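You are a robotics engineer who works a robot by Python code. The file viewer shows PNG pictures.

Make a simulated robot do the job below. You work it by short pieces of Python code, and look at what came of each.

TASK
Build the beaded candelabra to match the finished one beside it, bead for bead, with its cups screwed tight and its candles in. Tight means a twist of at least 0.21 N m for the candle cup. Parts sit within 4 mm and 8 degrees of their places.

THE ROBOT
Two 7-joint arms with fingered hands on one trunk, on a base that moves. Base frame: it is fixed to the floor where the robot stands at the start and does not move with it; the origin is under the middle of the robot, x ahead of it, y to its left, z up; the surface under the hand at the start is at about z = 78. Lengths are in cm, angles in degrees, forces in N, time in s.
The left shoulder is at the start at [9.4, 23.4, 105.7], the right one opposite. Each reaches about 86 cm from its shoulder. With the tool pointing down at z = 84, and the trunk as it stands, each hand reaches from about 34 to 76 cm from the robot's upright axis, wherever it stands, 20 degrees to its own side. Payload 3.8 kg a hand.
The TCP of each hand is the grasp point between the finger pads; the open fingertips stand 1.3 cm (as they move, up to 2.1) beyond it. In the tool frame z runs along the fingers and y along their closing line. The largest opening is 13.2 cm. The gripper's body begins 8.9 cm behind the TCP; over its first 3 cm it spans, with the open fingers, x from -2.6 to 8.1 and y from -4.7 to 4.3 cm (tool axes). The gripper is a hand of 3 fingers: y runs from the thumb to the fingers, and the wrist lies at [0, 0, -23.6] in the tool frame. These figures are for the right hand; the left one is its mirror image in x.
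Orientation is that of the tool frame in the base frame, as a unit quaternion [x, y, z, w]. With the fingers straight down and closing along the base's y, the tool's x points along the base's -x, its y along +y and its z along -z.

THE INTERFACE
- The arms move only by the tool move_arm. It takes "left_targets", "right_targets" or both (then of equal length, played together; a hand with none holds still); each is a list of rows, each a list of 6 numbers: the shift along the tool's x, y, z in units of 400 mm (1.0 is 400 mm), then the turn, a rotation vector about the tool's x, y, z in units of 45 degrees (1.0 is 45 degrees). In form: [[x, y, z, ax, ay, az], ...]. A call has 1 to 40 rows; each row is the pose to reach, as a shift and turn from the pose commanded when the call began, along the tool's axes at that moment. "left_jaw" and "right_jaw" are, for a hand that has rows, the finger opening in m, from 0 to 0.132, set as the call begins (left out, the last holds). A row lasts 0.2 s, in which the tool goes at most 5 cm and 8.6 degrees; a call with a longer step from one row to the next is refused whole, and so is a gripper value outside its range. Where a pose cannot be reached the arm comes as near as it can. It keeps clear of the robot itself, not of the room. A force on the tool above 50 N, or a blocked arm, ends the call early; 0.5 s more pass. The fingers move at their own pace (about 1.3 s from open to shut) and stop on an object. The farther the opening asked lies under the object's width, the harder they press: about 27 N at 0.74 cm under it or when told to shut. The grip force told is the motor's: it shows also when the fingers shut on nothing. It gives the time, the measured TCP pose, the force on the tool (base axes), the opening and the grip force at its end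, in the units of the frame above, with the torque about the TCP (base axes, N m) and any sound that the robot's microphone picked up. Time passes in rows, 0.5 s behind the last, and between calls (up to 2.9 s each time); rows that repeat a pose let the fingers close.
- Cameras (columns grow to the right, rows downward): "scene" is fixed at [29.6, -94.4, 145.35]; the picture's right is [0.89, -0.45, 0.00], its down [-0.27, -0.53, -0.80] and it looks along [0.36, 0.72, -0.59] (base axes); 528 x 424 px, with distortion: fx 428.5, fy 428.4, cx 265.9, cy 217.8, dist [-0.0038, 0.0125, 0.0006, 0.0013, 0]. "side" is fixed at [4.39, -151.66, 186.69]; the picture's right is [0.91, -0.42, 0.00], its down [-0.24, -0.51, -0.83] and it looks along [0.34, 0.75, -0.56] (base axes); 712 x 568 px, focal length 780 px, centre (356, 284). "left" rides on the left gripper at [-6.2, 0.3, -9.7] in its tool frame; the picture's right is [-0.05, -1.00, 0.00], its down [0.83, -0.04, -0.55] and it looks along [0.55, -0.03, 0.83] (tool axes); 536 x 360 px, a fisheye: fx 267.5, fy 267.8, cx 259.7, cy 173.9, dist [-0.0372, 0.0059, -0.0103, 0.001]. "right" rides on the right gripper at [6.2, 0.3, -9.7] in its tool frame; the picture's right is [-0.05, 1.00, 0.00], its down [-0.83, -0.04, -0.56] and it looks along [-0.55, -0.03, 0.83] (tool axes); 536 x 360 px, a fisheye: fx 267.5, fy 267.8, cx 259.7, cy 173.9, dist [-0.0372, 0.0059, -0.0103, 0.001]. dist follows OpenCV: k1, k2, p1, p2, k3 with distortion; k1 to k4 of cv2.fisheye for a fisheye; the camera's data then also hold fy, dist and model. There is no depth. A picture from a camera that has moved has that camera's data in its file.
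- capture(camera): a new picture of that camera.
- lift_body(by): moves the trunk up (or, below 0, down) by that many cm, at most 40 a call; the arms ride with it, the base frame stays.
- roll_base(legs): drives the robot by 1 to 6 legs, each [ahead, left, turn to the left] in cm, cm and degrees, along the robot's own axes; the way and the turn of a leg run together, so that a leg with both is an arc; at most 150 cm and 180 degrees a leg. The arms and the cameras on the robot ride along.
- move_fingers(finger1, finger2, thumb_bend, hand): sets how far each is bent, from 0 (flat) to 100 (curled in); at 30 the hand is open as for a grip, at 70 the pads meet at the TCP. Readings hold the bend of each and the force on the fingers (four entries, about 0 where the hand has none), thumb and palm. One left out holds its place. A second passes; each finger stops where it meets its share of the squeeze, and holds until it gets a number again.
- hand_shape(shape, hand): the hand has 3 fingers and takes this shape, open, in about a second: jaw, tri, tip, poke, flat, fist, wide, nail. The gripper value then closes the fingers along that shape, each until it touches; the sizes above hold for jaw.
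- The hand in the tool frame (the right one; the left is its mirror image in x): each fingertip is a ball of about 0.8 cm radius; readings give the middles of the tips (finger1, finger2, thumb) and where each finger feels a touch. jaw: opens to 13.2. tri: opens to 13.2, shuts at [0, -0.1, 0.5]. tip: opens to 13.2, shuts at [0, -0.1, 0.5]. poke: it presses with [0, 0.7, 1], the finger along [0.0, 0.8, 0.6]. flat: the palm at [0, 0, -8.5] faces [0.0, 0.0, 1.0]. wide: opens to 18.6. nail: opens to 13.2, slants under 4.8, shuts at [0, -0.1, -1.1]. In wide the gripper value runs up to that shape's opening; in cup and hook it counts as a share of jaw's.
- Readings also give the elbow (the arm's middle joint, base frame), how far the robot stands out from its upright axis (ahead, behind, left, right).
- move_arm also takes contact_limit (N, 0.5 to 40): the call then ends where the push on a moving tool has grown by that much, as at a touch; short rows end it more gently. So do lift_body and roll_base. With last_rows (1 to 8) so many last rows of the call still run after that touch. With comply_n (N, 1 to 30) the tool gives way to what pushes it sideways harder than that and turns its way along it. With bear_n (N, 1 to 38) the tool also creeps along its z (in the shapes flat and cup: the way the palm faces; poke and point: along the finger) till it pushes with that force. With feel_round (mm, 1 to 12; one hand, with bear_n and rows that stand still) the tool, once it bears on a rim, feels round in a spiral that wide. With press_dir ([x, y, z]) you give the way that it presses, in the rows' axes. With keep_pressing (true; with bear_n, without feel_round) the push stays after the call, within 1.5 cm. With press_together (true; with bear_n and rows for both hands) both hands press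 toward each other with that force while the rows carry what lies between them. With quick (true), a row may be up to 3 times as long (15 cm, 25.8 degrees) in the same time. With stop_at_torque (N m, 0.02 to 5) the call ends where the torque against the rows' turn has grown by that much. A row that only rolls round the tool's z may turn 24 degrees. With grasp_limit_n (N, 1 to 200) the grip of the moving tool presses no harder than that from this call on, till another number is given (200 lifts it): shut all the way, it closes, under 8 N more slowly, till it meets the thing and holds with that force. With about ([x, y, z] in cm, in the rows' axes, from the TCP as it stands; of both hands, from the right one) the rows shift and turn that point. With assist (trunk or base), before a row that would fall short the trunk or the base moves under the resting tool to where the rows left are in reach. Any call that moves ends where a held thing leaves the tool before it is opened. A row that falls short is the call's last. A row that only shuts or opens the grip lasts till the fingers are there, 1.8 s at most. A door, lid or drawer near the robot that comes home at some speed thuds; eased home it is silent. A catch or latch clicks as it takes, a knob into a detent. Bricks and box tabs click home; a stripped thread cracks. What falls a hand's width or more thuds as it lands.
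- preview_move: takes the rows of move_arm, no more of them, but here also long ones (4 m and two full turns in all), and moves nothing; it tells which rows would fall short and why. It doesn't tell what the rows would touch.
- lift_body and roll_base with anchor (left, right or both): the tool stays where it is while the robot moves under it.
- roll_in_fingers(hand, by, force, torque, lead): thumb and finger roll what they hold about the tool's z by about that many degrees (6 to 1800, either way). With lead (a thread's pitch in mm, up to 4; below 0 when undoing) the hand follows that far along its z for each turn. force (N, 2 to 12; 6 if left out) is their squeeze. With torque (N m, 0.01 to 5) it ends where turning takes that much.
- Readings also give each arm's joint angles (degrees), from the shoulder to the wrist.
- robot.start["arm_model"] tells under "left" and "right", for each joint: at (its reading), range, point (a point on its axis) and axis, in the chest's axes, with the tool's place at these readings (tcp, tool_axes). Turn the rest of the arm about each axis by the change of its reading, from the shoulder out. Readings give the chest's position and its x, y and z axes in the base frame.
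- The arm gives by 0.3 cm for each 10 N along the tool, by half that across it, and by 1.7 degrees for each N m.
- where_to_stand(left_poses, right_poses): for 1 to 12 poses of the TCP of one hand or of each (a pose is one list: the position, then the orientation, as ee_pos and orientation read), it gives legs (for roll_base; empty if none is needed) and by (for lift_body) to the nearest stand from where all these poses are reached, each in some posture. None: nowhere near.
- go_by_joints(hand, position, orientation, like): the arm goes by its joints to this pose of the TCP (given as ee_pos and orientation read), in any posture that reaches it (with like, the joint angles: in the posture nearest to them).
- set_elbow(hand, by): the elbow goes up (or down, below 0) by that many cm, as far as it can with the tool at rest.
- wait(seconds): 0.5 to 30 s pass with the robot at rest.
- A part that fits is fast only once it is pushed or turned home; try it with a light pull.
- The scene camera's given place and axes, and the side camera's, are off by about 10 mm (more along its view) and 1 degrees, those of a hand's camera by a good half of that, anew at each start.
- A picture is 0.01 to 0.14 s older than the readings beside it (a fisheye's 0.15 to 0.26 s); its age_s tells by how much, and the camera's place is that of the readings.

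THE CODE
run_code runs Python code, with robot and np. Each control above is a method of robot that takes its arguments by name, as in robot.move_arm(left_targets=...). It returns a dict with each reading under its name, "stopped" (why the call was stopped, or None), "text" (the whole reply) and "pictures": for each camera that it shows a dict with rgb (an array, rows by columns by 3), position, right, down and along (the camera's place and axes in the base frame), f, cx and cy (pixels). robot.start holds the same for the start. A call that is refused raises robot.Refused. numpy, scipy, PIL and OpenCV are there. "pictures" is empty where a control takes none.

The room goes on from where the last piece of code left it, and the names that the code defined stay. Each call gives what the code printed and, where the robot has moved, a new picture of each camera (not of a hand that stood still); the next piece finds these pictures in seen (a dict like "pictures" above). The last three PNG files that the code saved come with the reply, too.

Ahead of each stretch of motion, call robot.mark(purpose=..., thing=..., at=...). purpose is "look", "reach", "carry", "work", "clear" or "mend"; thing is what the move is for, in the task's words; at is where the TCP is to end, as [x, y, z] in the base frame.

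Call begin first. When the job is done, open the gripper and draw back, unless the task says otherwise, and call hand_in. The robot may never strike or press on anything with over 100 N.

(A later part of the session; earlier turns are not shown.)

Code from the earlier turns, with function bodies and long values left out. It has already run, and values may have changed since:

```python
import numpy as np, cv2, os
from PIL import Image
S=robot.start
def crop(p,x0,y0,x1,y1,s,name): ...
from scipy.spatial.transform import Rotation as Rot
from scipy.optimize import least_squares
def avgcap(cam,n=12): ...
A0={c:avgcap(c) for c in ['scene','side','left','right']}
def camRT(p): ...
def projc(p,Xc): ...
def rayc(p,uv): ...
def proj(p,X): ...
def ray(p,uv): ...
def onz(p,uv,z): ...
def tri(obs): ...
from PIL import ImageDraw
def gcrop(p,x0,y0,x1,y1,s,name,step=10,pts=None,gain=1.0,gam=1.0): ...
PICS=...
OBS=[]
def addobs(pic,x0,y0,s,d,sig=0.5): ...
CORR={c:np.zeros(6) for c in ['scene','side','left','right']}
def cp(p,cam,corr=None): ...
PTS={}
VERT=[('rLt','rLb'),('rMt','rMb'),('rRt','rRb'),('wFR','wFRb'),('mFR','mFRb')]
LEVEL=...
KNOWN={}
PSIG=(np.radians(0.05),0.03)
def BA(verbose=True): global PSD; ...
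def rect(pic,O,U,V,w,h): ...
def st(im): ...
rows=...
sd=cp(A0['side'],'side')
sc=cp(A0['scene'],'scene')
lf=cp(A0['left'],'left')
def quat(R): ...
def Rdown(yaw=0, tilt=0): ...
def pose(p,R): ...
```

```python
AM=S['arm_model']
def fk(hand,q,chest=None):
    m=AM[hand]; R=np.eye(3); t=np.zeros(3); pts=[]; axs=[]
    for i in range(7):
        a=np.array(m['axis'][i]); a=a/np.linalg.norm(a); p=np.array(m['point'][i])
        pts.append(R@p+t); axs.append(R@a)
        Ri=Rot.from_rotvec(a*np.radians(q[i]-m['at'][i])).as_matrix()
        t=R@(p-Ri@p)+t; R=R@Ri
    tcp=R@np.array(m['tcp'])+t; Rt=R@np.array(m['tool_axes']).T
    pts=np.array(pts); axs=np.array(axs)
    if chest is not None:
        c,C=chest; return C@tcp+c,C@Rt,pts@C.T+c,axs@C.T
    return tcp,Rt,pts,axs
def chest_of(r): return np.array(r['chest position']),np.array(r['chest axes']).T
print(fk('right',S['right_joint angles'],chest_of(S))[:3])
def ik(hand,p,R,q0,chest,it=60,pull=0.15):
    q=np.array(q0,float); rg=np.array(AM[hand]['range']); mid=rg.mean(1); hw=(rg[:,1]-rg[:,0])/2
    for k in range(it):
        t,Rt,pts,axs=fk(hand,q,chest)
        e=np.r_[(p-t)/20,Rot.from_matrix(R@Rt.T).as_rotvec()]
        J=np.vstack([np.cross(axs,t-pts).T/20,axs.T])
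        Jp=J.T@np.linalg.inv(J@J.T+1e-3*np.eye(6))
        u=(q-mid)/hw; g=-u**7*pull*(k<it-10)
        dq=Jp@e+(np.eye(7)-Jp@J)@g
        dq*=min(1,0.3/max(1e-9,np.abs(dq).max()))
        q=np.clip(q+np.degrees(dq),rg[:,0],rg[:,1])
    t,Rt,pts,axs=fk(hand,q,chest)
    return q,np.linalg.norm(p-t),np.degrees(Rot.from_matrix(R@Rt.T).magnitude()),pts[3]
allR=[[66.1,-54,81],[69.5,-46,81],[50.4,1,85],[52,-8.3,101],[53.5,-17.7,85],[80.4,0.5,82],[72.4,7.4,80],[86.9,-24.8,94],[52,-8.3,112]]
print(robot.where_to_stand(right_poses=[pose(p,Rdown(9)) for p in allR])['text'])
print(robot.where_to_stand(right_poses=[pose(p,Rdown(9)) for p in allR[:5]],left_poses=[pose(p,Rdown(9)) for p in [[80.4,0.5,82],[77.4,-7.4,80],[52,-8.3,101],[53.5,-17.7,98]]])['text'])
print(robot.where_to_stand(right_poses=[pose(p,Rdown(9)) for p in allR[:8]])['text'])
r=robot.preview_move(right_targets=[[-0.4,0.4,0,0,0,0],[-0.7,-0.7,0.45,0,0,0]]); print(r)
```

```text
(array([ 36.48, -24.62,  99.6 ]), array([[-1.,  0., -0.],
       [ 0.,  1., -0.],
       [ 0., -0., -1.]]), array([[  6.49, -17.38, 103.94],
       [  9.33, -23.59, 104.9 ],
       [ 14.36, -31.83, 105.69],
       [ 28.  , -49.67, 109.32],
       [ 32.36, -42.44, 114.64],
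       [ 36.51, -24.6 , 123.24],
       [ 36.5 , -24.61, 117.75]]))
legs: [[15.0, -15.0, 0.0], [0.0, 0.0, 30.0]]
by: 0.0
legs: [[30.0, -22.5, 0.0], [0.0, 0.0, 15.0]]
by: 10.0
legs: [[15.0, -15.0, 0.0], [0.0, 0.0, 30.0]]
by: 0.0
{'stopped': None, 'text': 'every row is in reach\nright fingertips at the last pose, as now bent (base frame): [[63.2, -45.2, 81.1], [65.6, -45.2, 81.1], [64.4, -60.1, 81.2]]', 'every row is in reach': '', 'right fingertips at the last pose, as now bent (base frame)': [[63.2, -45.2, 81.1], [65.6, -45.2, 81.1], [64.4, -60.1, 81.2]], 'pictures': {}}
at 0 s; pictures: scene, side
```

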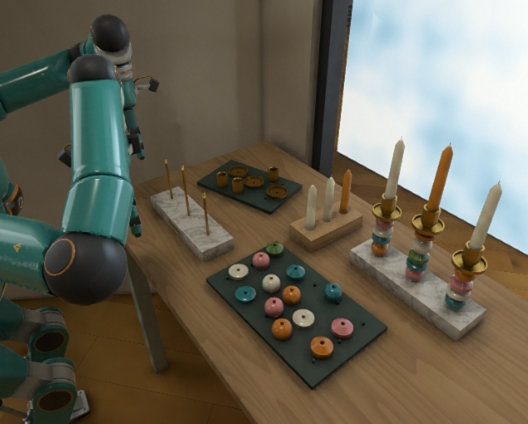

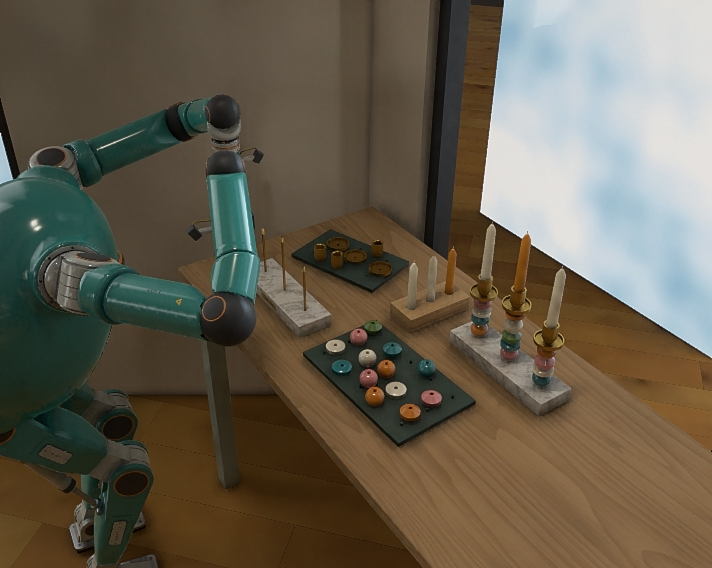

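```python
def ony(p,uv,y):
    c,d=ray(p,uv); return c+d*((y-c[1])/d[:,1])[:,None]
print(ony(sd,[(123,255),(115,250),(110,330),(90,375),(60,400),(100,200)],0))
print(ony(sd,[(152,480),(157,555)],-9.5))
def chest_at(x,y,h,dz=0):
    pitch=29.07*(1-dz/16); c=np.array([4.35-35*(np.sin(np.radians(29.07))-np.sin(np.radians(pitch))),0,104.9+dz])
    Rz=Rot.from_euler('z',h,degrees=True).as_matrix()
    return Rz@c+[x,y,0],Rz@Rot.from_euler('y',pitch,degrees=True).as_matrix()
tests=dict(Pc=([66.1,-54,81],9,0),Tb=([69.5,-46,82],9,-25),Ob2=([56,-49.3,82],9,-25),Td=([53.9,-37.8,81],9,0),TdH=([53.9,-30,99],9,0),Llow=([50.4,1,84],9,-25),Lhi=([50.4,1,98],9,0),Mhi=([52,-8.3,101],9,0),Rhi=([53.5,-17.7,98],9,0),Rlow=([53.5,-17.7,84],9,-25),Rlow2=([53.5,-17.7,86],9,0),cup3=([80.4,.5,82],9,0),pan1=([72.4,7.4,80],9,0),oc=([86.9,-24.8,95],9,0),cM=([52,-8.3,112],9,0),cL=([50.4,1,109],9,0),cR=([53.5,-17.7,109],9,0))
print(Rdown(0,-25)[:,2],Rdown(0,25)[:,2])
for st_ in [(13,-12,20,0),(15,-12,22,5)]:
    ch=chest_at(*st_); print(st_, fk('right',S['right_joint angles'],ch)[2][1])
    for k,(p,yaw,tl) in tests.items():
        q,e,er,el=ik('right',np.array(p,float),Rdown(yaw,tl),S['right_joint angles'],ch)
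        print('  ',k,q.round(0),'%.2f %.1f'%(e,er),el.round(0))
```

```text
[[ 18.17   0.    94.55]
 [ 16.71   0.    96.2 ]
 [ 12.32   0.    75.59]
 [  5.87   0.    64.16]
 [ -1.88   0.    59.08]
 [ 15.64   0.   108.69]]
[[14.33 -9.5  33.91]
 [11.82 -9.5   5.06]]
[ 0.42  0.   -0.91] [-0.42  0.   -0.91]
(13, -12, 20, 0) [ 29.47 -31.12 104.89]
   Pc [ 72. 124. -72. 103. 114. -62. -83.] 0.00 0.0 [ 40. -59. 118.]
   Tb [ 71. 130. -72. 124.  89. -33. -53.] 0.00 0.0 [ 37. -59. 120.]
   Ob2 [ 70. 147. -90. 143.  85. -16. -60.] 3.68 5.5 [ 29. -57. 125.]
   Td [ 63. 129. -54. 142. 101. -56. -40.] 0.00 0.0 [ 38. -58. 121.]
   TdH [  82.  110.  -20.  132.  125. -101.  -22.] 0.00 0.0 [ 45. -58. 115.]
   Llow [134.  38. -92. 129.  77. -86.  42.] 0.00 0.0 [ 59. -22. 115.]
   Lhi [138.  48. -75. 108. 115. -92.  13.] 0.00 0.0 [ 59. -28. 119.]
   Mhi [139.  66. -73. 119. 121. -96.   7.] 0.00 0.0 [ 58. -37. 120.]
   Rhi [130.  84. -68. 130. 119. -96.  -1.] 0.00 0.0 [ 55. -47. 117.]
   Rlow [106.  78. -71. 144.  69. -95.  25.] 7.30 13.9 [ 58. -46. 109.]
   Rlow2 [107.  81. -65. 138. 100. -89.   3.] 0.00 0.0 [ 57. -47. 110.]
   cup3 [115.  34. -72.  43.  88. -91. -45.] 0.00 0.0 [ 61. -22. 105.]
   pan1 [115.  30. -75.  56.  89. -88. -28.] 0.00 0.0 [ 60. -20. 105.]
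   oc [ 124.   64.  -81.   47.   99. -100.  -68.] 0.00 0.0 [ 60. -37. 113.]
   cM [ 151.   63.  -72.  103.  130. -107.    2.] 0.00 0.0 [ 55. -36. 125.]
   cL [ 149.   48.  -73.   95.  125. -102.    7.] 0.00 0.0 [ 56. -27. 125.]
   cR [ 147.   81.  -71.  116.  130. -108.   -4.] 0.00 0.0 [ 54. -46. 122.]
(15, -12, 22, 5) [ 27.4  -32.44 110.61]
   Pc [ 54. 115. -67.  99. 111. -56. -79.] 0.00 0.0 [ 41. -60. 120.]
   Tb [ 50. 119. -65. 120.  76. -30. -40.] 0.00 0.0 [ 40. -60. 122.]
   Ob2 [ 63. 138. -96. 140.  47. -19. -23.] 0.00 0.0 [ 31. -60. 127.]
   Td [ 37. 116. -42. 137.  90. -56. -32.] 0.00 0.0 [ 42. -59. 121.]
   TdH [ 74. 105. -32. 134. 115. -94. -22.] 0.00 0.0 [ 45. -58. 119.]
   Llow [117.  35. -95. 123.  69. -84.  40.] 0.00 0.0 [ 58. -22. 116.]
   Lhi [124.  46. -79. 107. 109. -87.  10.] 0.00 0.0 [ 58. -28. 122.]
   Mhi [125.  64. -77. 119. 114. -90.   5.] 0.00 0.0 [ 57. -38. 124.]
   Rhi [112.  81. -70. 130. 111. -91.  -2.] 0.00 0.0 [ 54. -48. 120.]
   Rlow [ 89.  72. -78. 144.  55. -92.  25.] 4.03 6.9 [ 57. -46. 110.]
   Rlow2 [ 90.  76. -68. 133.  90. -85.   2.] 0.00 0.0 [ 56. -47. 112.]
   cup3 [104.  19. -64.  15.  79. -86. -60.] 0.23 0.3 [ 55. -16. 108.]
   pan1 [101.  20. -70.  39.  82. -86. -38.] 0.00 0.0 [ 56. -17. 106.]
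   oc [106.  57. -72.  39.  92. -97. -71.] 0.00 0.0 [ 59. -36. 115.]
   cM [139.  64. -78. 107. 126. -99.  -1.] 0.00 0.0 [ 54. -38. 129.]
   cL [137.  47. -78.  97. 121. -95.   4.] 0.00 0.0 [ 55. -28. 129.]
   cR [133.  81. -76. 119. 124. -99.  -7.] 0.00 0.0 [ 52. -47. 126.]
at 0 s; pictures: none, as the robot has not moved
```

```python
robot.mark(purpose='reach',thing='beads',at=[36.55,-24.55,103.7])
r=robot.lift_body(by=4)
print(r['text'])
```

```text
t: 1.1
left_ee_pos: [43.94, 2.04, 103.52]
left_orientation: [0.0, 1.0, 0.001, 0.001]
left_force: [-0.3, 0.4, 0.0]
left_torque: [0.01, 0.0, 0.0]
left_width: 13.19
left_gripper_force: 0.0
left_shape: jaw
left_bend: [30.0, 30.0, 30.0]
left_finger forces: [0.0, 0.0, 0.0, 0.0, 0.1, 0.0]
left_fingertips: [[-1.23, 7.46, 0.54], [1.22, 7.36, 0.55], [0.01, -7.51, 0.44]]
left_joint angles: [117.1, 40.6, -51.8, 98.7, -78.6, 112.7, -2.5]
left_elbow: [39.64, 29.12, 115.46]
right_ee_pos: [36.43, -24.72, 103.64]
right_orientation: [0.0, 1.0, 0.0, 0.0]
right_force: [-1.1, -0.1, -1.2]
right_torque: [0.01, 0.0, 0.01]
right_width: 13.17
right_gripper_force: 0.1
right_shape: jaw
right_bend: [30.0, 30.0, 30.0]
right_finger forces: [0.1, 0.1, 0.0, 0.0, 0.1, 0.0]
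right_fingertips: [[1.16, 7.36, 0.52], [-1.21, 7.36, 0.5], [0.03, -7.56, 0.32]]
right_joint angles: [94.0, 80.6, -27.9, 126.0, 116.5, -115.1, -14.5]
right_elbow: [27.2, -49.73, 113.23]
trunk travel left (down, up): [-39.0, 9.2]
robot x, y, heading: [0.39, 0.18, 0.2]
stands out: [52.6, 28.0, 35.6, 56.7]
chest position: [3.77, 0.01, 109.05]
chest axes: [[0.9059, 0.0, -0.4236], [0.0, 1.0, 0.0], [0.4236, 0.0, 0.9059]]
at 1 s; pictures: scene, right, left, side
```

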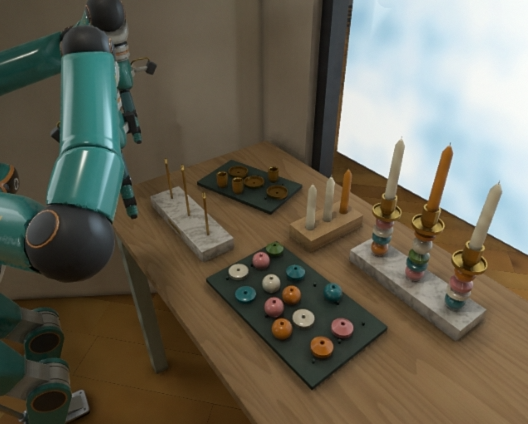

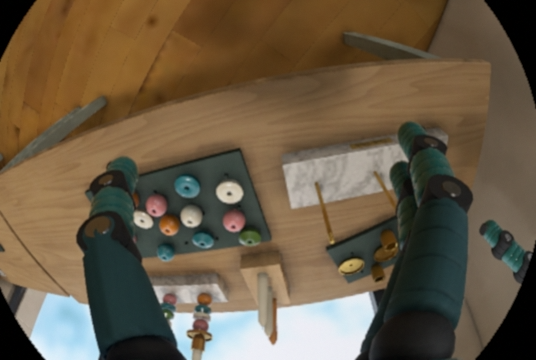

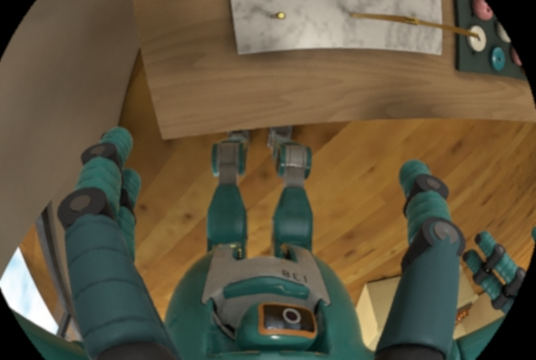

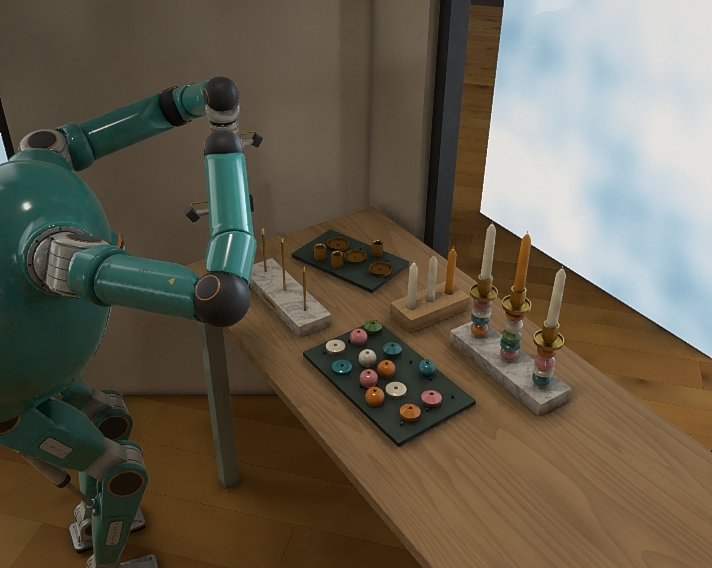

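```python
LAST=r
POSE={'left0':S,'right0':S}
def snap(name,cam,n=6):
    p=avgcap(cam,n); PICS[name]=(cam,p); POSE[name]=LAST; return p
snap('left1','left'); snap('right1','right')
robot.mark(purpose='reach',thing='beads',at=[49.5,-36.7,103.6])
LAST=r=robot.roll_base(legs=[[13,-12,0]])
print(r['text'])
snap('left2','left'); snap('right2','right')
for k in ['left1','right1','left2','right2']: print(k,PICS[k][1]['position'],PICS[k][1]['along'])
```

```text
t: 3.2
left_ee_pos: [56.99, -10.19, 103.64]
left_orientation: [0.004, 1.0, 0.0, 0.001]
left_force: [-0.5, 0.1, 0.0]
left_torque: [0.0, 0.05, 0.03]
left_width: 13.19
left_gripper_force: 0.0
left_shape: jaw
left_bend: [30.0, 30.0, 30.0]
left_finger forces: [0.1, 0.0, 0.0, 0.0, 0.0, 0.0]
left_fingertips: [[-1.23, 7.46, 0.54], [1.22, 7.36, 0.55], [0.01, -7.51, 0.44]]
left_joint angles: [117.2, 40.7, -51.7, 98.7, -78.6, 112.7, -2.4]
left_elbow: [53.06, 17.03, 115.26]
right_ee_pos: [49.46, -36.71, 103.6]
right_orientation: [0.004, 1.0, -0.001, 0.001]
right_force: [0.3, -0.8, 0.5]
right_torque: [0.03, 0.02, -0.02]
right_width: 13.17
right_gripper_force: 0.1
right_shape: jaw
right_bend: [30.0, 30.0, 30.0]
right_finger forces: [0.0, 0.0, 0.1, 0.1, 0.0, 0.1]
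right_fingertips: [[1.16, 7.36, 0.52], [-1.21, 7.36, 0.5], [0.03, -7.56, 0.32]]
right_joint angles: [94.0, 80.7, -27.9, 126.1, 116.5, -115.1, -14.5]
right_elbow: [40.09, -61.6, 113.55]
trunk travel left (down, up): [-39.0, 9.1]
robot x, y, heading: [12.88, -11.65, -0.4]
stands out: [52.6, 28.0, 35.6, 56.8]
chest position: [16.77, -11.78, 109.01]
chest axes: [[0.9057, -0.0063, -0.4239], [0.0072, 1.0, 0.0004], [0.4239, -0.0034, 0.9057]]
left1 [ 50.16   2.33 113.31] [-0.55 -0.03 -0.83]
right1 [ 30.13 -24.35 113.31] [ 0.56 -0.03 -0.83]
left2 [ 63.28  -9.76 113.46] [-0.55 -0.03 -0.83]
right2 [ 43.11 -36.46 113.36] [ 0.56 -0.04 -0.83]
at 3 s; pictures: scene, right, left, side
```

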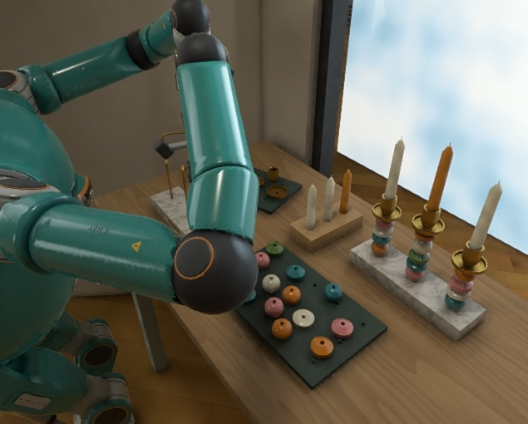

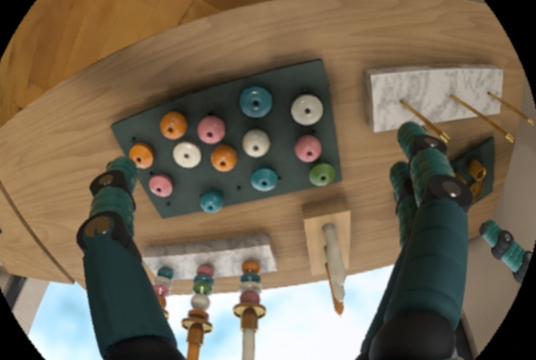

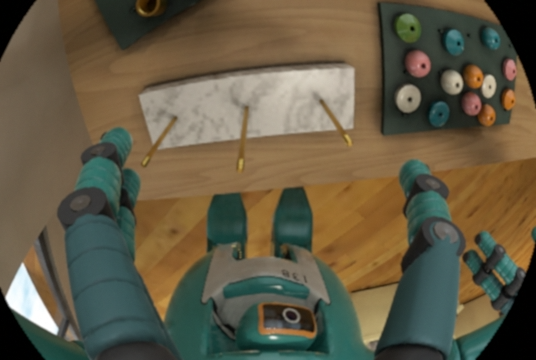

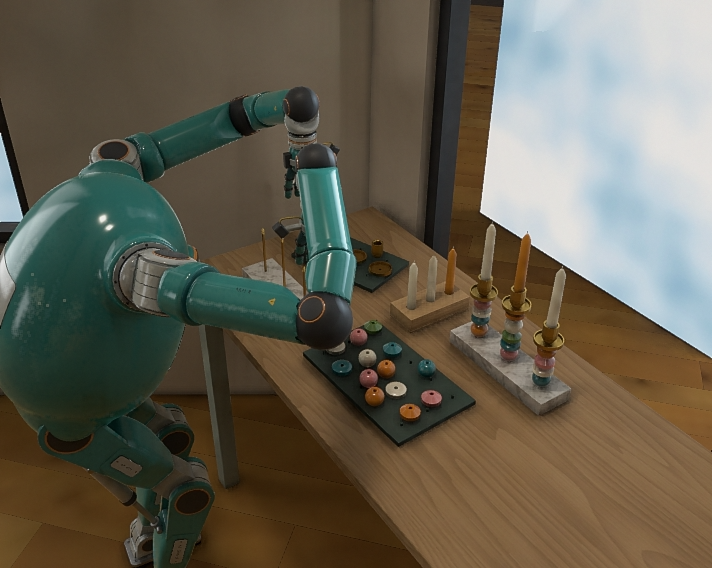

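```python
def C(pic): return cp(PICS[pic][1],PICS[pic][0])
def show(pic,x0,y0,x1,y1,s,name,names=None,**k):
    q=C(pic); names=names if names is not None else list(PTS)
    uv=proj(q,np.array([PTS[n] for n in names])) if len(names) else None
    return gcrop(q,x0,y0,x1,y1,s,name,pts=uv,gam=0.8,**k)
show('right2',100,50,360,230,5,'a.png')
show('left2',130,50,370,180,5.5,'b.png')
show('right2',355,55,536,215,7,'c.png')
```

```text
at 3 s; pictures: a.png, b.png, c.png
```

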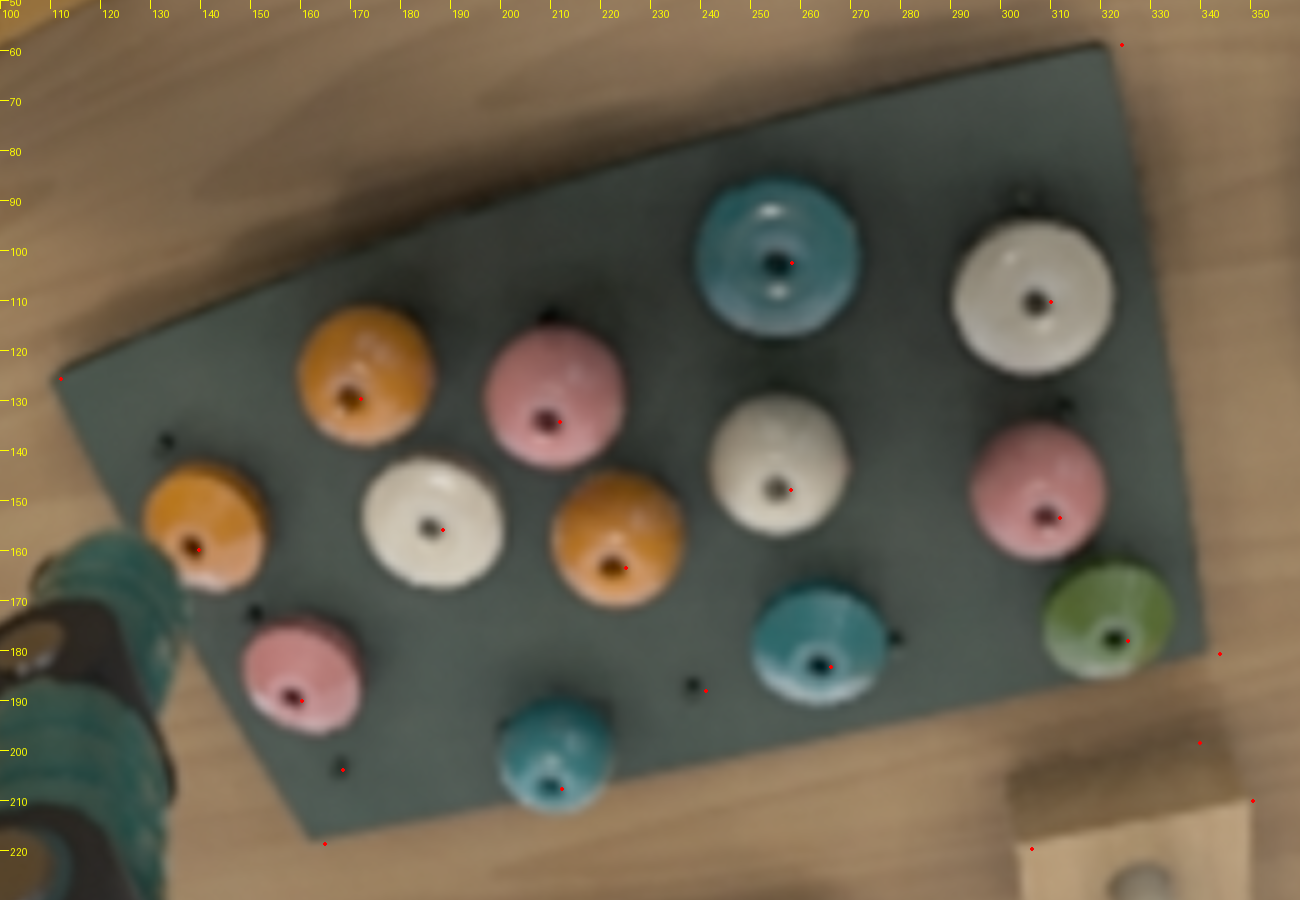

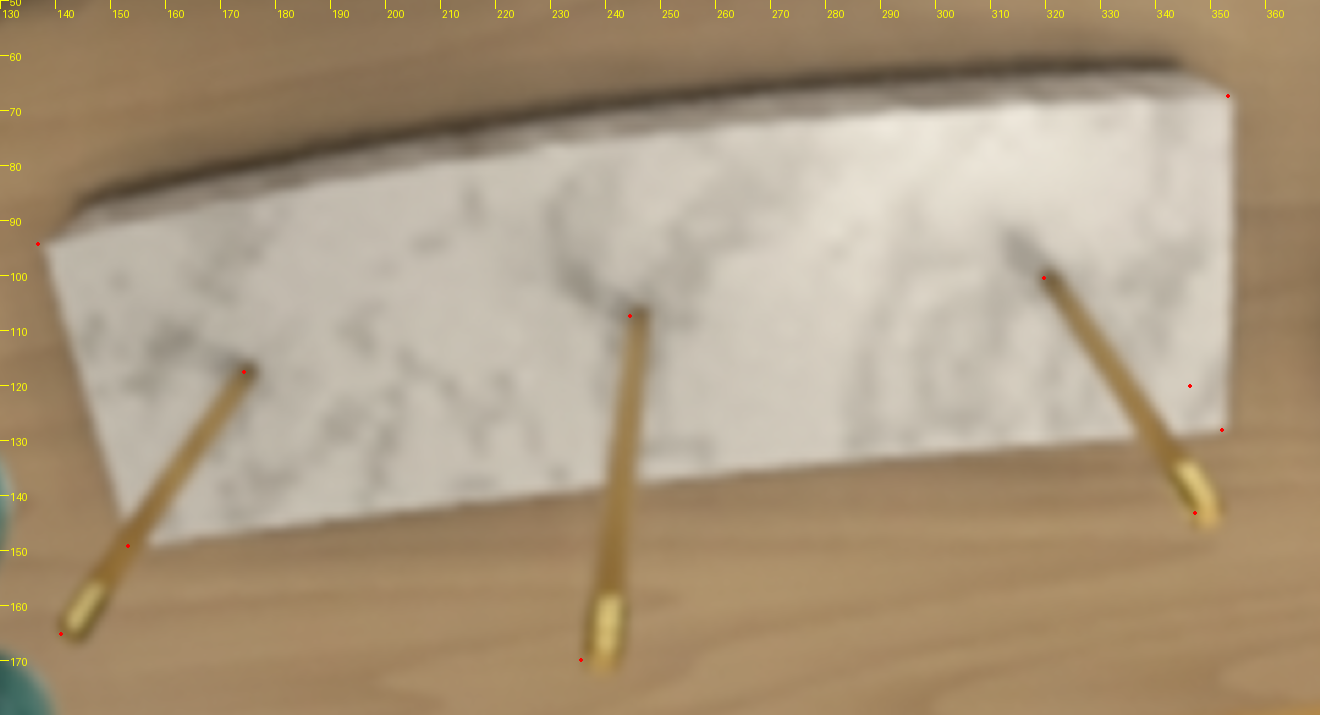

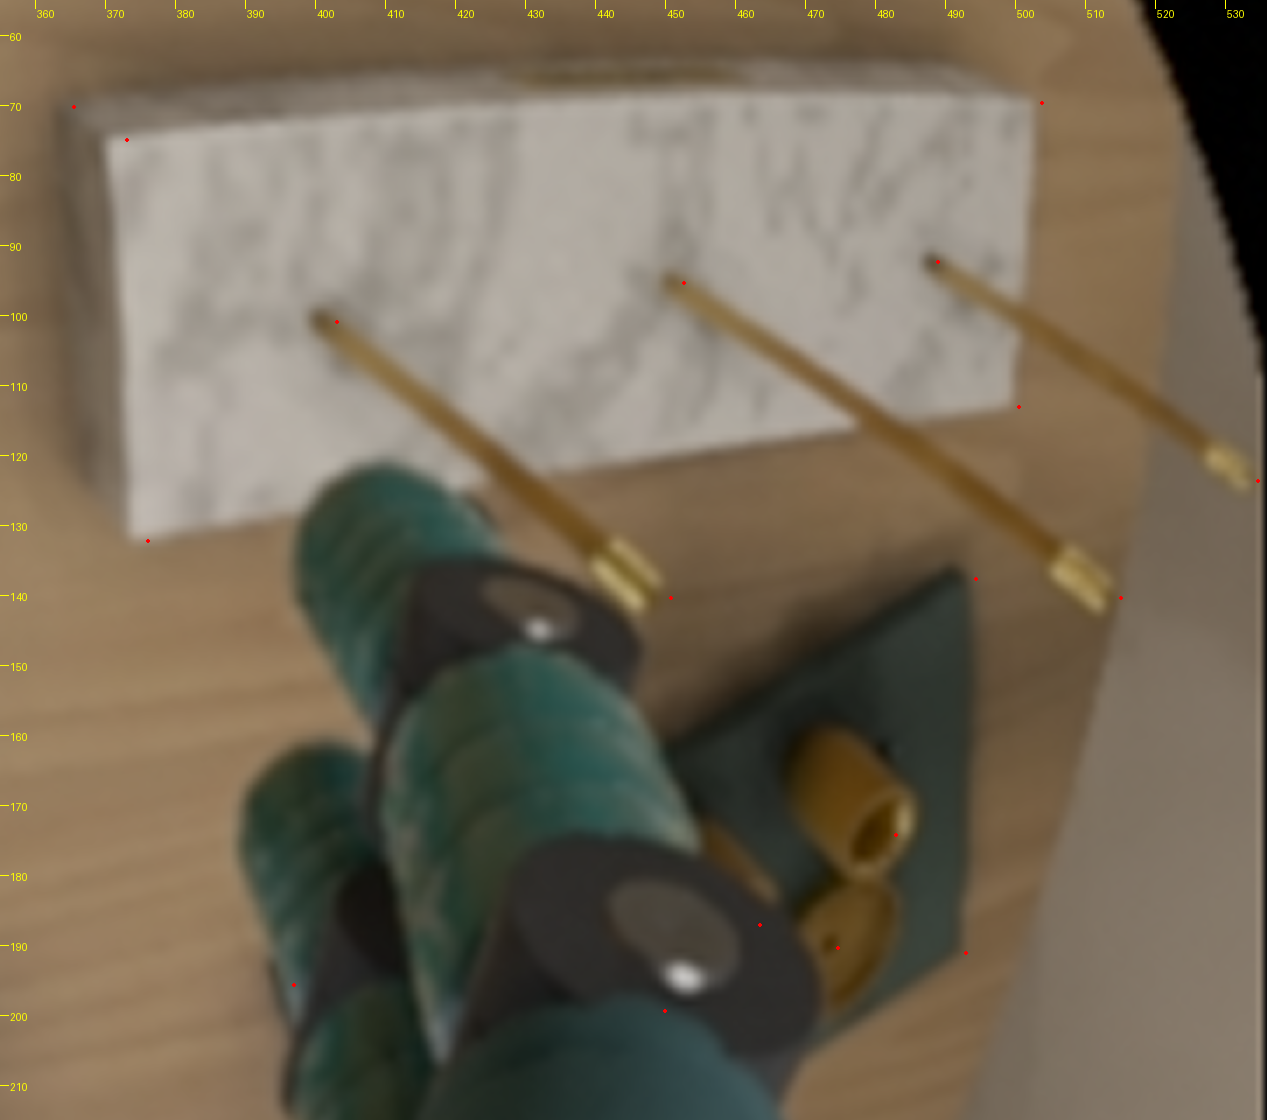

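```python
from scipy import ndimage as ndi
BEADS=['Gc','Pb1','Wd1','Tc','Wb','Td','Ob1','Tb','Pb2','Wd2','Ob2','Pc','Oc']
def gray(p):
    a=p['f32'] if 'f32' in p else p['rgb'].astype(float); return a.mean(2)
def darkspot(p,uv,rad,search):
    g=np.log(gray(p)+15); u,v=uv; s=4; W=int(search+3*rad+2)
    x0,y0=int(round(u))-W,int(round(v))-W
    M=np.array([[s,0,-x0*s],[0,s,-y0*s]],float)
    im=cv2.warpAffine(g.astype(np.float32),M,(2*W*s,2*W*s),flags=cv2.INTER_CUBIC,borderMode=cv2.BORDER_REPLICATE)
    L=ndi.gaussian_laplace(im,rad*s/1.414)*(rad*s)**2/2
    yy,xx=np.mgrid[:im.shape[0],:im.shape[1]]; L=np.where(np.hypot(xx/s+x0-u,yy/s+y0-v)<search,L,-9)
    j,i=np.unravel_index(L.argmax(),L.shape)
    def sub(a,b,c): 
        return 0 if min(a,c)<-8 else 0.5*(a-c)/(a-2*b+c)
    return np.array([(i+sub(*L[j,i-1:i+2]))/s+x0,(j+sub(*L[j-1:j+2,i]))/s+y0]),L[j,i]
def autoholes(pic,names,search=4.5,sig=0.3,minL=0.05,off=(0,0)):
    q=C(pic); out=[]
    for n in names:
        uv=proj(q,PTS[n])[0]+off
        if not(6<uv[0]<q['rgb'].shape[1]-6 and 6<uv[1]<q['rgb'].shape[0]-6): continue
        rad=max(1.2,0.27*q['f']/np.linalg.norm(PTS[n]-q['position']))
        w,L=darkspot(q,uv,rad,search); out.append((n,(w-uv).round(1).tolist(),round(float(L),2)))
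        if L>minL: addobs(pic,0,0,1,{n:w},sig)
    print(pic,out)
autoholes('right2',BEADS+['pg1','pg2'],off=(-2,0),search=3)
autoholes('left2',BEADS,off=(1,0),search=3)
autoholes('right1',['Gc','Pb1','Wd1','Tc','Wb','Td','Ob1','Tb','Pb2'],search=3)
autoholes('left1',['Td','Pb1'],search=3)
addobs('right2',100,50,5,dict(tA=(1106,44),tB=(51,378),tC=(311,841),tD=(1207,654),kB=(1016,846),kA=(1249,798)))
addobs('left2',130,50,5.5,dict(wBL=(45,246),wBR=(1234,97),wFR=(1229,431),rLb=(247,372),rMb=(638,315),rRb=(1049,278),rLt=(73,631),rMt=(603,660),rRt=(1208,517)))
addobs('right2',355,55,7,dict(wFR=(106,139),wBR=(129,540),wFL=(1036,99),wBL=(1013,406),rRb=(320,319),rMb=(672,281),rLb=(930,261),rRt=(648,594),rMt=(1104,597),rLt=(1245,480),t2a=(965,578),t2b=(958,953),cup1=(879,831),pan1=(829,943)))
PSIG=(np.radians(0.12),0.08)
BA()
for n in sorted(PTS): print(n,PTS[n],PSD[n])
show('right2',130,190,370,360,5,'a.png')
show('left2',370,0,536,140,7,'b.png')
```

```text
right2 [('Gc', [-0.7, -0.3], 0.68), ('Pb1', [-1.0, -0.4], 0.52), ('Wd1', [-1.0, 0.2], 0.69), ('Tc', [-0.3, -0.3], 0.7), ('Wb', [-0.7, -0.2], 0.5), ('Td', [-0.9, 0.2], 0.6), ('Ob1', [-0.8, -0.3], 0.57), ('Tb', [-0.4, -0.6], 0.4), ('Pb2', [-0.5, -0.2], 0.58), ('Wd2', [-0.6, -0.5], 0.52), ('Ob2', [-0.2, -0.2], 0.5), ('Pc', [0.1, -0.7], 0.59), ('Oc', [0.7, -0.5], 0.62), ('pg1', [-0.6, -1.2], 0.35), ('pg2', [1.6, -0.7], 0.21)]
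left2 [('Gc', [-1.2, 0.1], 0.77), ('Pb1', [-1.2, 0.1], 0.57), ('Wd1', [-0.8, -0.4], 0.61), ('Tc', [-1.6, 0.0], 0.54), ('Wb', [-1.3, -0.1], 0.45), ('Td', [-1.1, -0.6], 0.37), ('Ob1', [-1.7, -0.1], 0.36), ('Tb', [-1.8, 0.8], 0.3), ('Pb2', [-1.8, -0.1], 0.32), ('Wd2', [-1.4, 0.2], 0.27), ('Ob2', [-1.8, -0.5], 0.23), ('Pc', [-1.9, 0.1], 0.23), ('Oc', [-1.9, -0.4], 0.25)]
right1 [('Gc', [0.8, -0.4], 0.41), ('Pb1', [0.9, -0.2], 0.39), ('Wd1', [0.5, -0.2], 0.48), ('Tc', [0.9, -0.2], 0.42), ('Wb', [0.8, -0.2], 0.26), ('Td', [0.8, -0.2], 0.46), ('Ob1', [0.5, -0.1], 0.27), ('Tb', [0.2, -0.3], 0.26), ('Pb2', [0.6, -0.4], 0.37)]
left1 [('Td', [-1.2, 0.1], 0.24), ('Pb1', [2.4, -1.7], 0.29)]
scene [ 0.4  -0.19 -0.42] [ 0.21 -0.07  0.39] sd [0.15 0.17 0.16] [0.34 0.33 0.47]
side [ 0.26 -0.29  0.6 ] [-0.49  0.01 -1.19] sd [0.14 0.16 0.15] [0.48 0.42 0.78]
left [ 0.14 -0.15 -0.36] [-0.36 -0.25  0.09] sd [0.16 0.15 0.17] [0.32 0.33 0.33]
right [-0.08  0.33 -0.37] [-0.35 -0.01 -0.4 ] sd [0.14 0.15 0.16] [0.29 0.29 0.34]
left0 rms 0.36 []
left1 rms 2.15 [('Pb1', [-2.5, 1.2])]
left2 rms 0.27 []
right0 rms 0.32 []
right1 rms 0.14 []
right2 rms 0.24 []
scene0 rms 0.26 []
side0 rms 0.25 []
Gc [ 65.5  -28.9   81.75] [0.31 0.31 0.37]
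Ob1 [ 61.67 -43.2   82.38] [0.3  0.31 0.37]
Ob2 [ 55.89 -49.64  82.38] [0.3  0.32 0.37]
Oc [ 60.38 -56.24  81.76] [0.31 0.33 0.37]
Pb1 [ 60.87 -31.22  82.38] [0.3  0.3  0.37]
Pb2 [ 57.08 -44.32  82.39] [0.3  0.31 0.37]
Pc [ 66.07 -54.45  81.76] [0.31 0.33 0.37]
Tb [ 69.49 -46.37  82.39] [0.32 0.32 0.37]
Tc [ 65.84 -37.69  81.76] [0.31 0.31 0.37]
Td [ 53.88 -38.04  80.53] [0.3  0.3  0.37]
Wb [ 59.56 -38.44  82.39] [0.3  0.31 0.37]
Wd1 [ 55.32 -31.31  80.54] [0.3  0.3  0.37]
Wd2 [ 61.04 -48.87  80.55] [0.31 0.32 0.37]
c1t [ 76.05 -27.01  93.84] [0.63 0.89 0.72]
c2t [ 81.43 -26.28  93.84] [0.68 0.9  0.72]
c3t [ 87.   -25.3   93.84] [0.73 0.91 0.72]
cup1 [66.23  3.89 82.87] [0.53 0.93 0.72]
cup2 [68.89 -0.84 82.87] [0.53 0.96 0.72]
cup3 [80.42 -0.21 82.87] [0.61 0.97 0.72]
kA [ 72.39 -23.74  81.65] [0.35 0.34 0.4 ]
kAb [ 71.57 -25.39  79.4 ] [11.34 21.16 17.99]
kB [ 73.72 -31.54  81.67] [0.35 0.33 0.4 ]
kC [ 90.17 -29.1   81.66] [0.44 0.41 0.4 ]
mBL [ 88.81 -36.32  81.19] [0.51 0.37 0.37]
mBR [ 92.93 -63.99  81.19] [0.42 0.4  0.37]
mFL [ 80.23 -37.67  81.18] [0.36 0.34 0.37]
mFR [ 84.57 -65.31  81.19] [0.38 0.38 0.37]
mFRb [ 84.58 -65.32  78.23] [0.38 0.38 0.41]
mc1 [ 85.25 -41.23 109.16] [0.61 0.65 0.52]
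mc2 [ 86.32 -51.02 111.99] [0.53 0.51 0.44]
mc3 [ 88.01 -60.25 109.2 ] [0.49 0.44 0.42]
pan1 [72.66  7.42 79.8 ] [0.39 0.44 0.43]
pan2 [74.23 -0.01 79.81] [0.39 0.44 0.43]
pan3 [77.67 -7.6  79.81] [0.39 0.37 0.42]
pg1 [ 68.1  -41.87  79.38] [0.32 0.32 0.39]
pg2 [ 70.88 -54.83  79.39] [0.33 0.34 0.38]
rLb [50.64  1.08 81.2 ] [0.32 0.32 0.37]
rLt [50.65  1.06 93.13] [0.32 0.32 0.35]
rMb [52.12 -8.32 81.19] [0.31 0.31 0.37]
rMt [52.13 -8.34 95.74] [0.31 0.31 0.35]
rRb [ 53.6  -17.79  81.19] [0.3  0.3  0.37]
rRt [ 53.61 -17.81  93.17] [0.3  0.3  0.35]
t2a [60.33  9.06 79.  ] [0.35 0.41 0.41]
t2b [74.58 16.73 79.  ] [0.4  0.46 0.41]
t2c [86.53 -6.28 79.  ] [0.41 0.38 0.41]
t2d [ 72.39 -13.83  78.99] [0.36 0.34 0.41]
tA [ 48.55 -29.1   78.96] [0.3  0.3  0.38]
tB [ 55.3  -61.35  78.96] [0.31 0.34 0.38]
tC [ 74.81 -57.31  78.98] [0.34 0.35 0.38]
tD [ 68.26 -24.98  78.96] [0.34 0.32 0.38]
wBL [54.1   6.18 81.2 ] [0.33 0.35 0.37]
wBR [ 58.48 -21.6   81.19] [0.31 0.3  0.37]
wFL [45.75  4.86 81.2 ] [0.32 0.34 0.37]
wFR [ 50.11 -22.93  81.18] [0.3  0.3  0.37]
wFRb [ 50.12 -22.93  78.36] [0.3  0.3  0.39]
at 3 s; pictures: a.png, b.png
```

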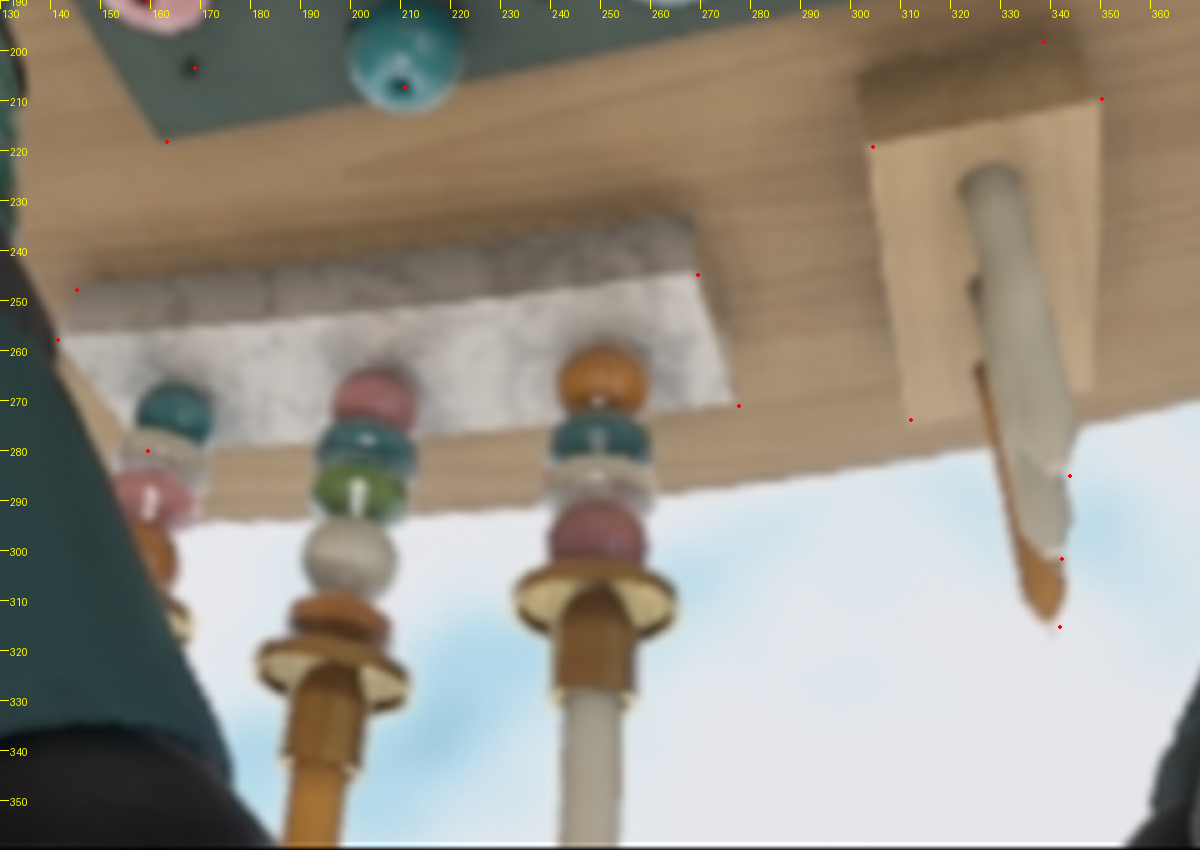

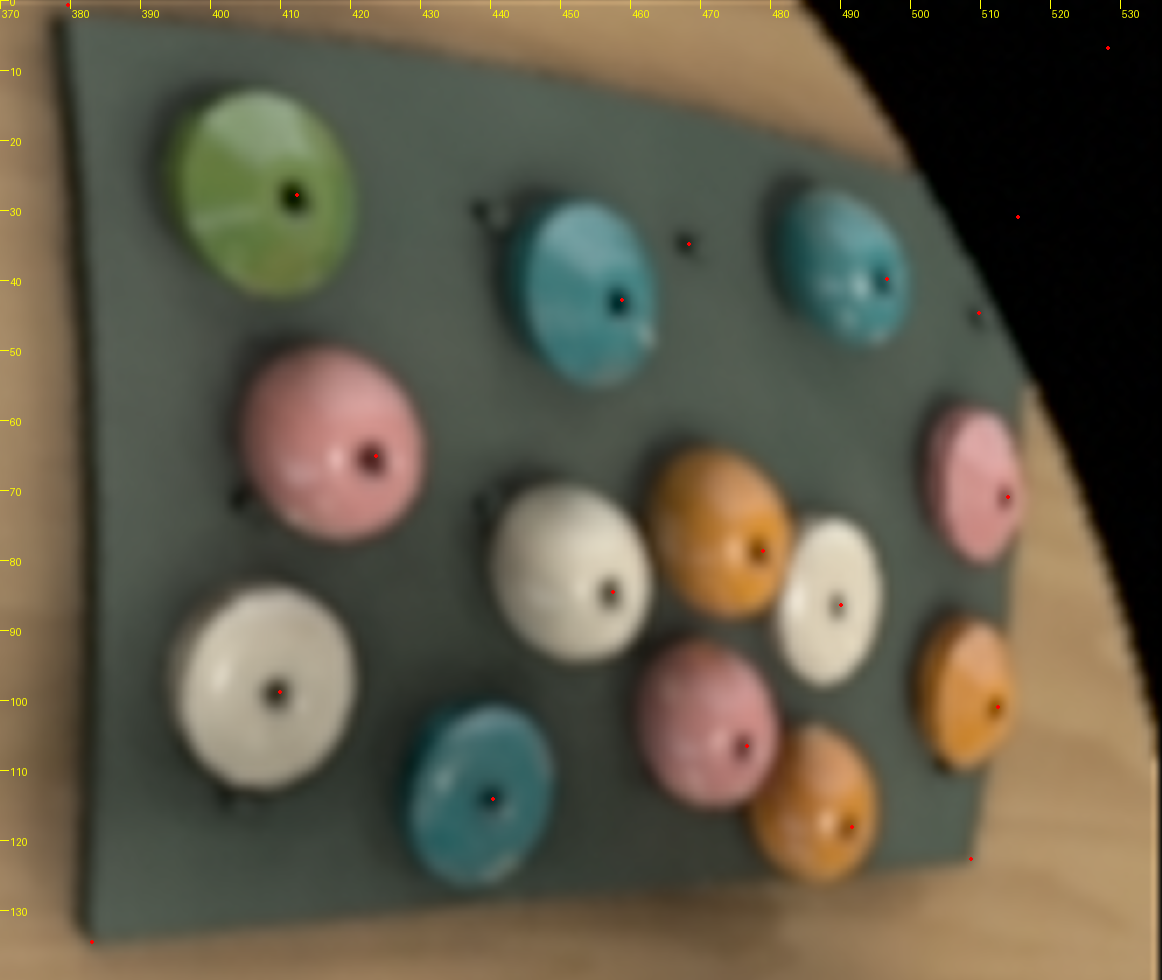

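```python
OBS[:]=[o for o in OBS if not(o[0]=='left1' and o[1]=='Pb1') and o[1] not in('kAb','pg2')]
addobs('right2',130,190,5,dict(mFL=(692,271),mBL=(734,404),kC=(906,420),c3t=(1050,621)))
def toolcam(hand,p,r):
    # nominal camera in the tool frame
    Rt=Rot.from_quat(r[hand+'_orientation']).as_matrix(); R,c=camRT(p)
    return R@Rt, Rt.T@(c-np.array(r[hand+'_ee_pos']))
for k in ['right0','right1','right2','left0','left1','left2']:
    R,c=toolcam(PICS[k][0],PICS[k][1],POSE[k]); print(k,c,(R.ravel()*100))
def nominal(hand):
    al=np.array([-6.2,-0.3,9.7+0.0]) 
    Rs=[camRT(PICS[k][1])[0]@Rot.from_quat(POSE[k][hand+'_orientation']).as_matrix() for k in PICS if PICS[k][0]==hand]
    R=Rot.from_matrix(np.array(Rs)).mean().as_matrix()
    return R,np.array([6.2 if hand=='right' else -6.2,0.3,-9.7])
NOM={h:nominal(h) for h in ['left','right']}
def TC(hand,p):
    q=dict(p); R,c=NOM[hand]; q['position']=c; q['right'],q['down'],q['along']=R; return cp(q,hand)
def sphere_outline(q,c,r,n=40):
    d=c-q['position']; L=np.linalg.norm(d); d=d/L; a=np.cross(d,[0.3,0.5,0.8]); a/=np.linalg.norm(a); b=np.cross(d,a)
    t=np.linspace(0,2*np.pi,n,endpoint=False); s=r/L
    return proj(q,q['position']+np.sqrt(1-s*s)*d+s*(np.cos(t)[:,None]*a+np.sin(t)[:,None]*b))
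ims=[]
for h,k in [('right','right0'),('left','left0')]:
    q=TC(h,PICS[k][1]); row=[]
    for t in S[h+'_fingertips']:
        uv=proj(q,np.array(t))[0].round(); o=sphere_outline(q,np.array(t),0.8)
        row.append(np.array(gcrop(q,uv[0]-25,uv[1]-25,uv[0]+25,uv[1]+25,8,None,pts=o,gam=0.8)))
    ims.append(np.hstack(row))
Image.fromarray(np.vstack(ims)).save('a.png')
```

```text
right0 [ 6.43  0.12 -9.7 ] [ -5.1   99.87   0.04 -83.02  -4.21 -55.59 -55.51  -2.87  83.13]
right1 [ 6.3   0.37 -9.67] [ -5.19  99.87   0.08 -83.    -4.27 -55.61 -55.53  -2.95  83.11]
right2 [ 6.33  0.18 -9.77] [ -5.19  99.87   0.05 -83.11  -4.3  -55.45 -55.37  -2.92  83.22]
left0 [-6.29  0.48 -9.9 ] [ -5.32 -99.86  -0.27  83.    -4.27 -55.61  55.52  -3.18  83.11]
left1 [-6.24  0.31 -9.78] [ -5.32 -99.86  -0.16  82.93  -4.33 -55.72  55.63  -3.1   83.04]
left2 [-6.31  0.48 -9.81] [ -5.46 -99.85   0.1   83.11  -4.6  -55.43  55.35  -2.94  83.23]
at 3 s; pictures: a.png
```

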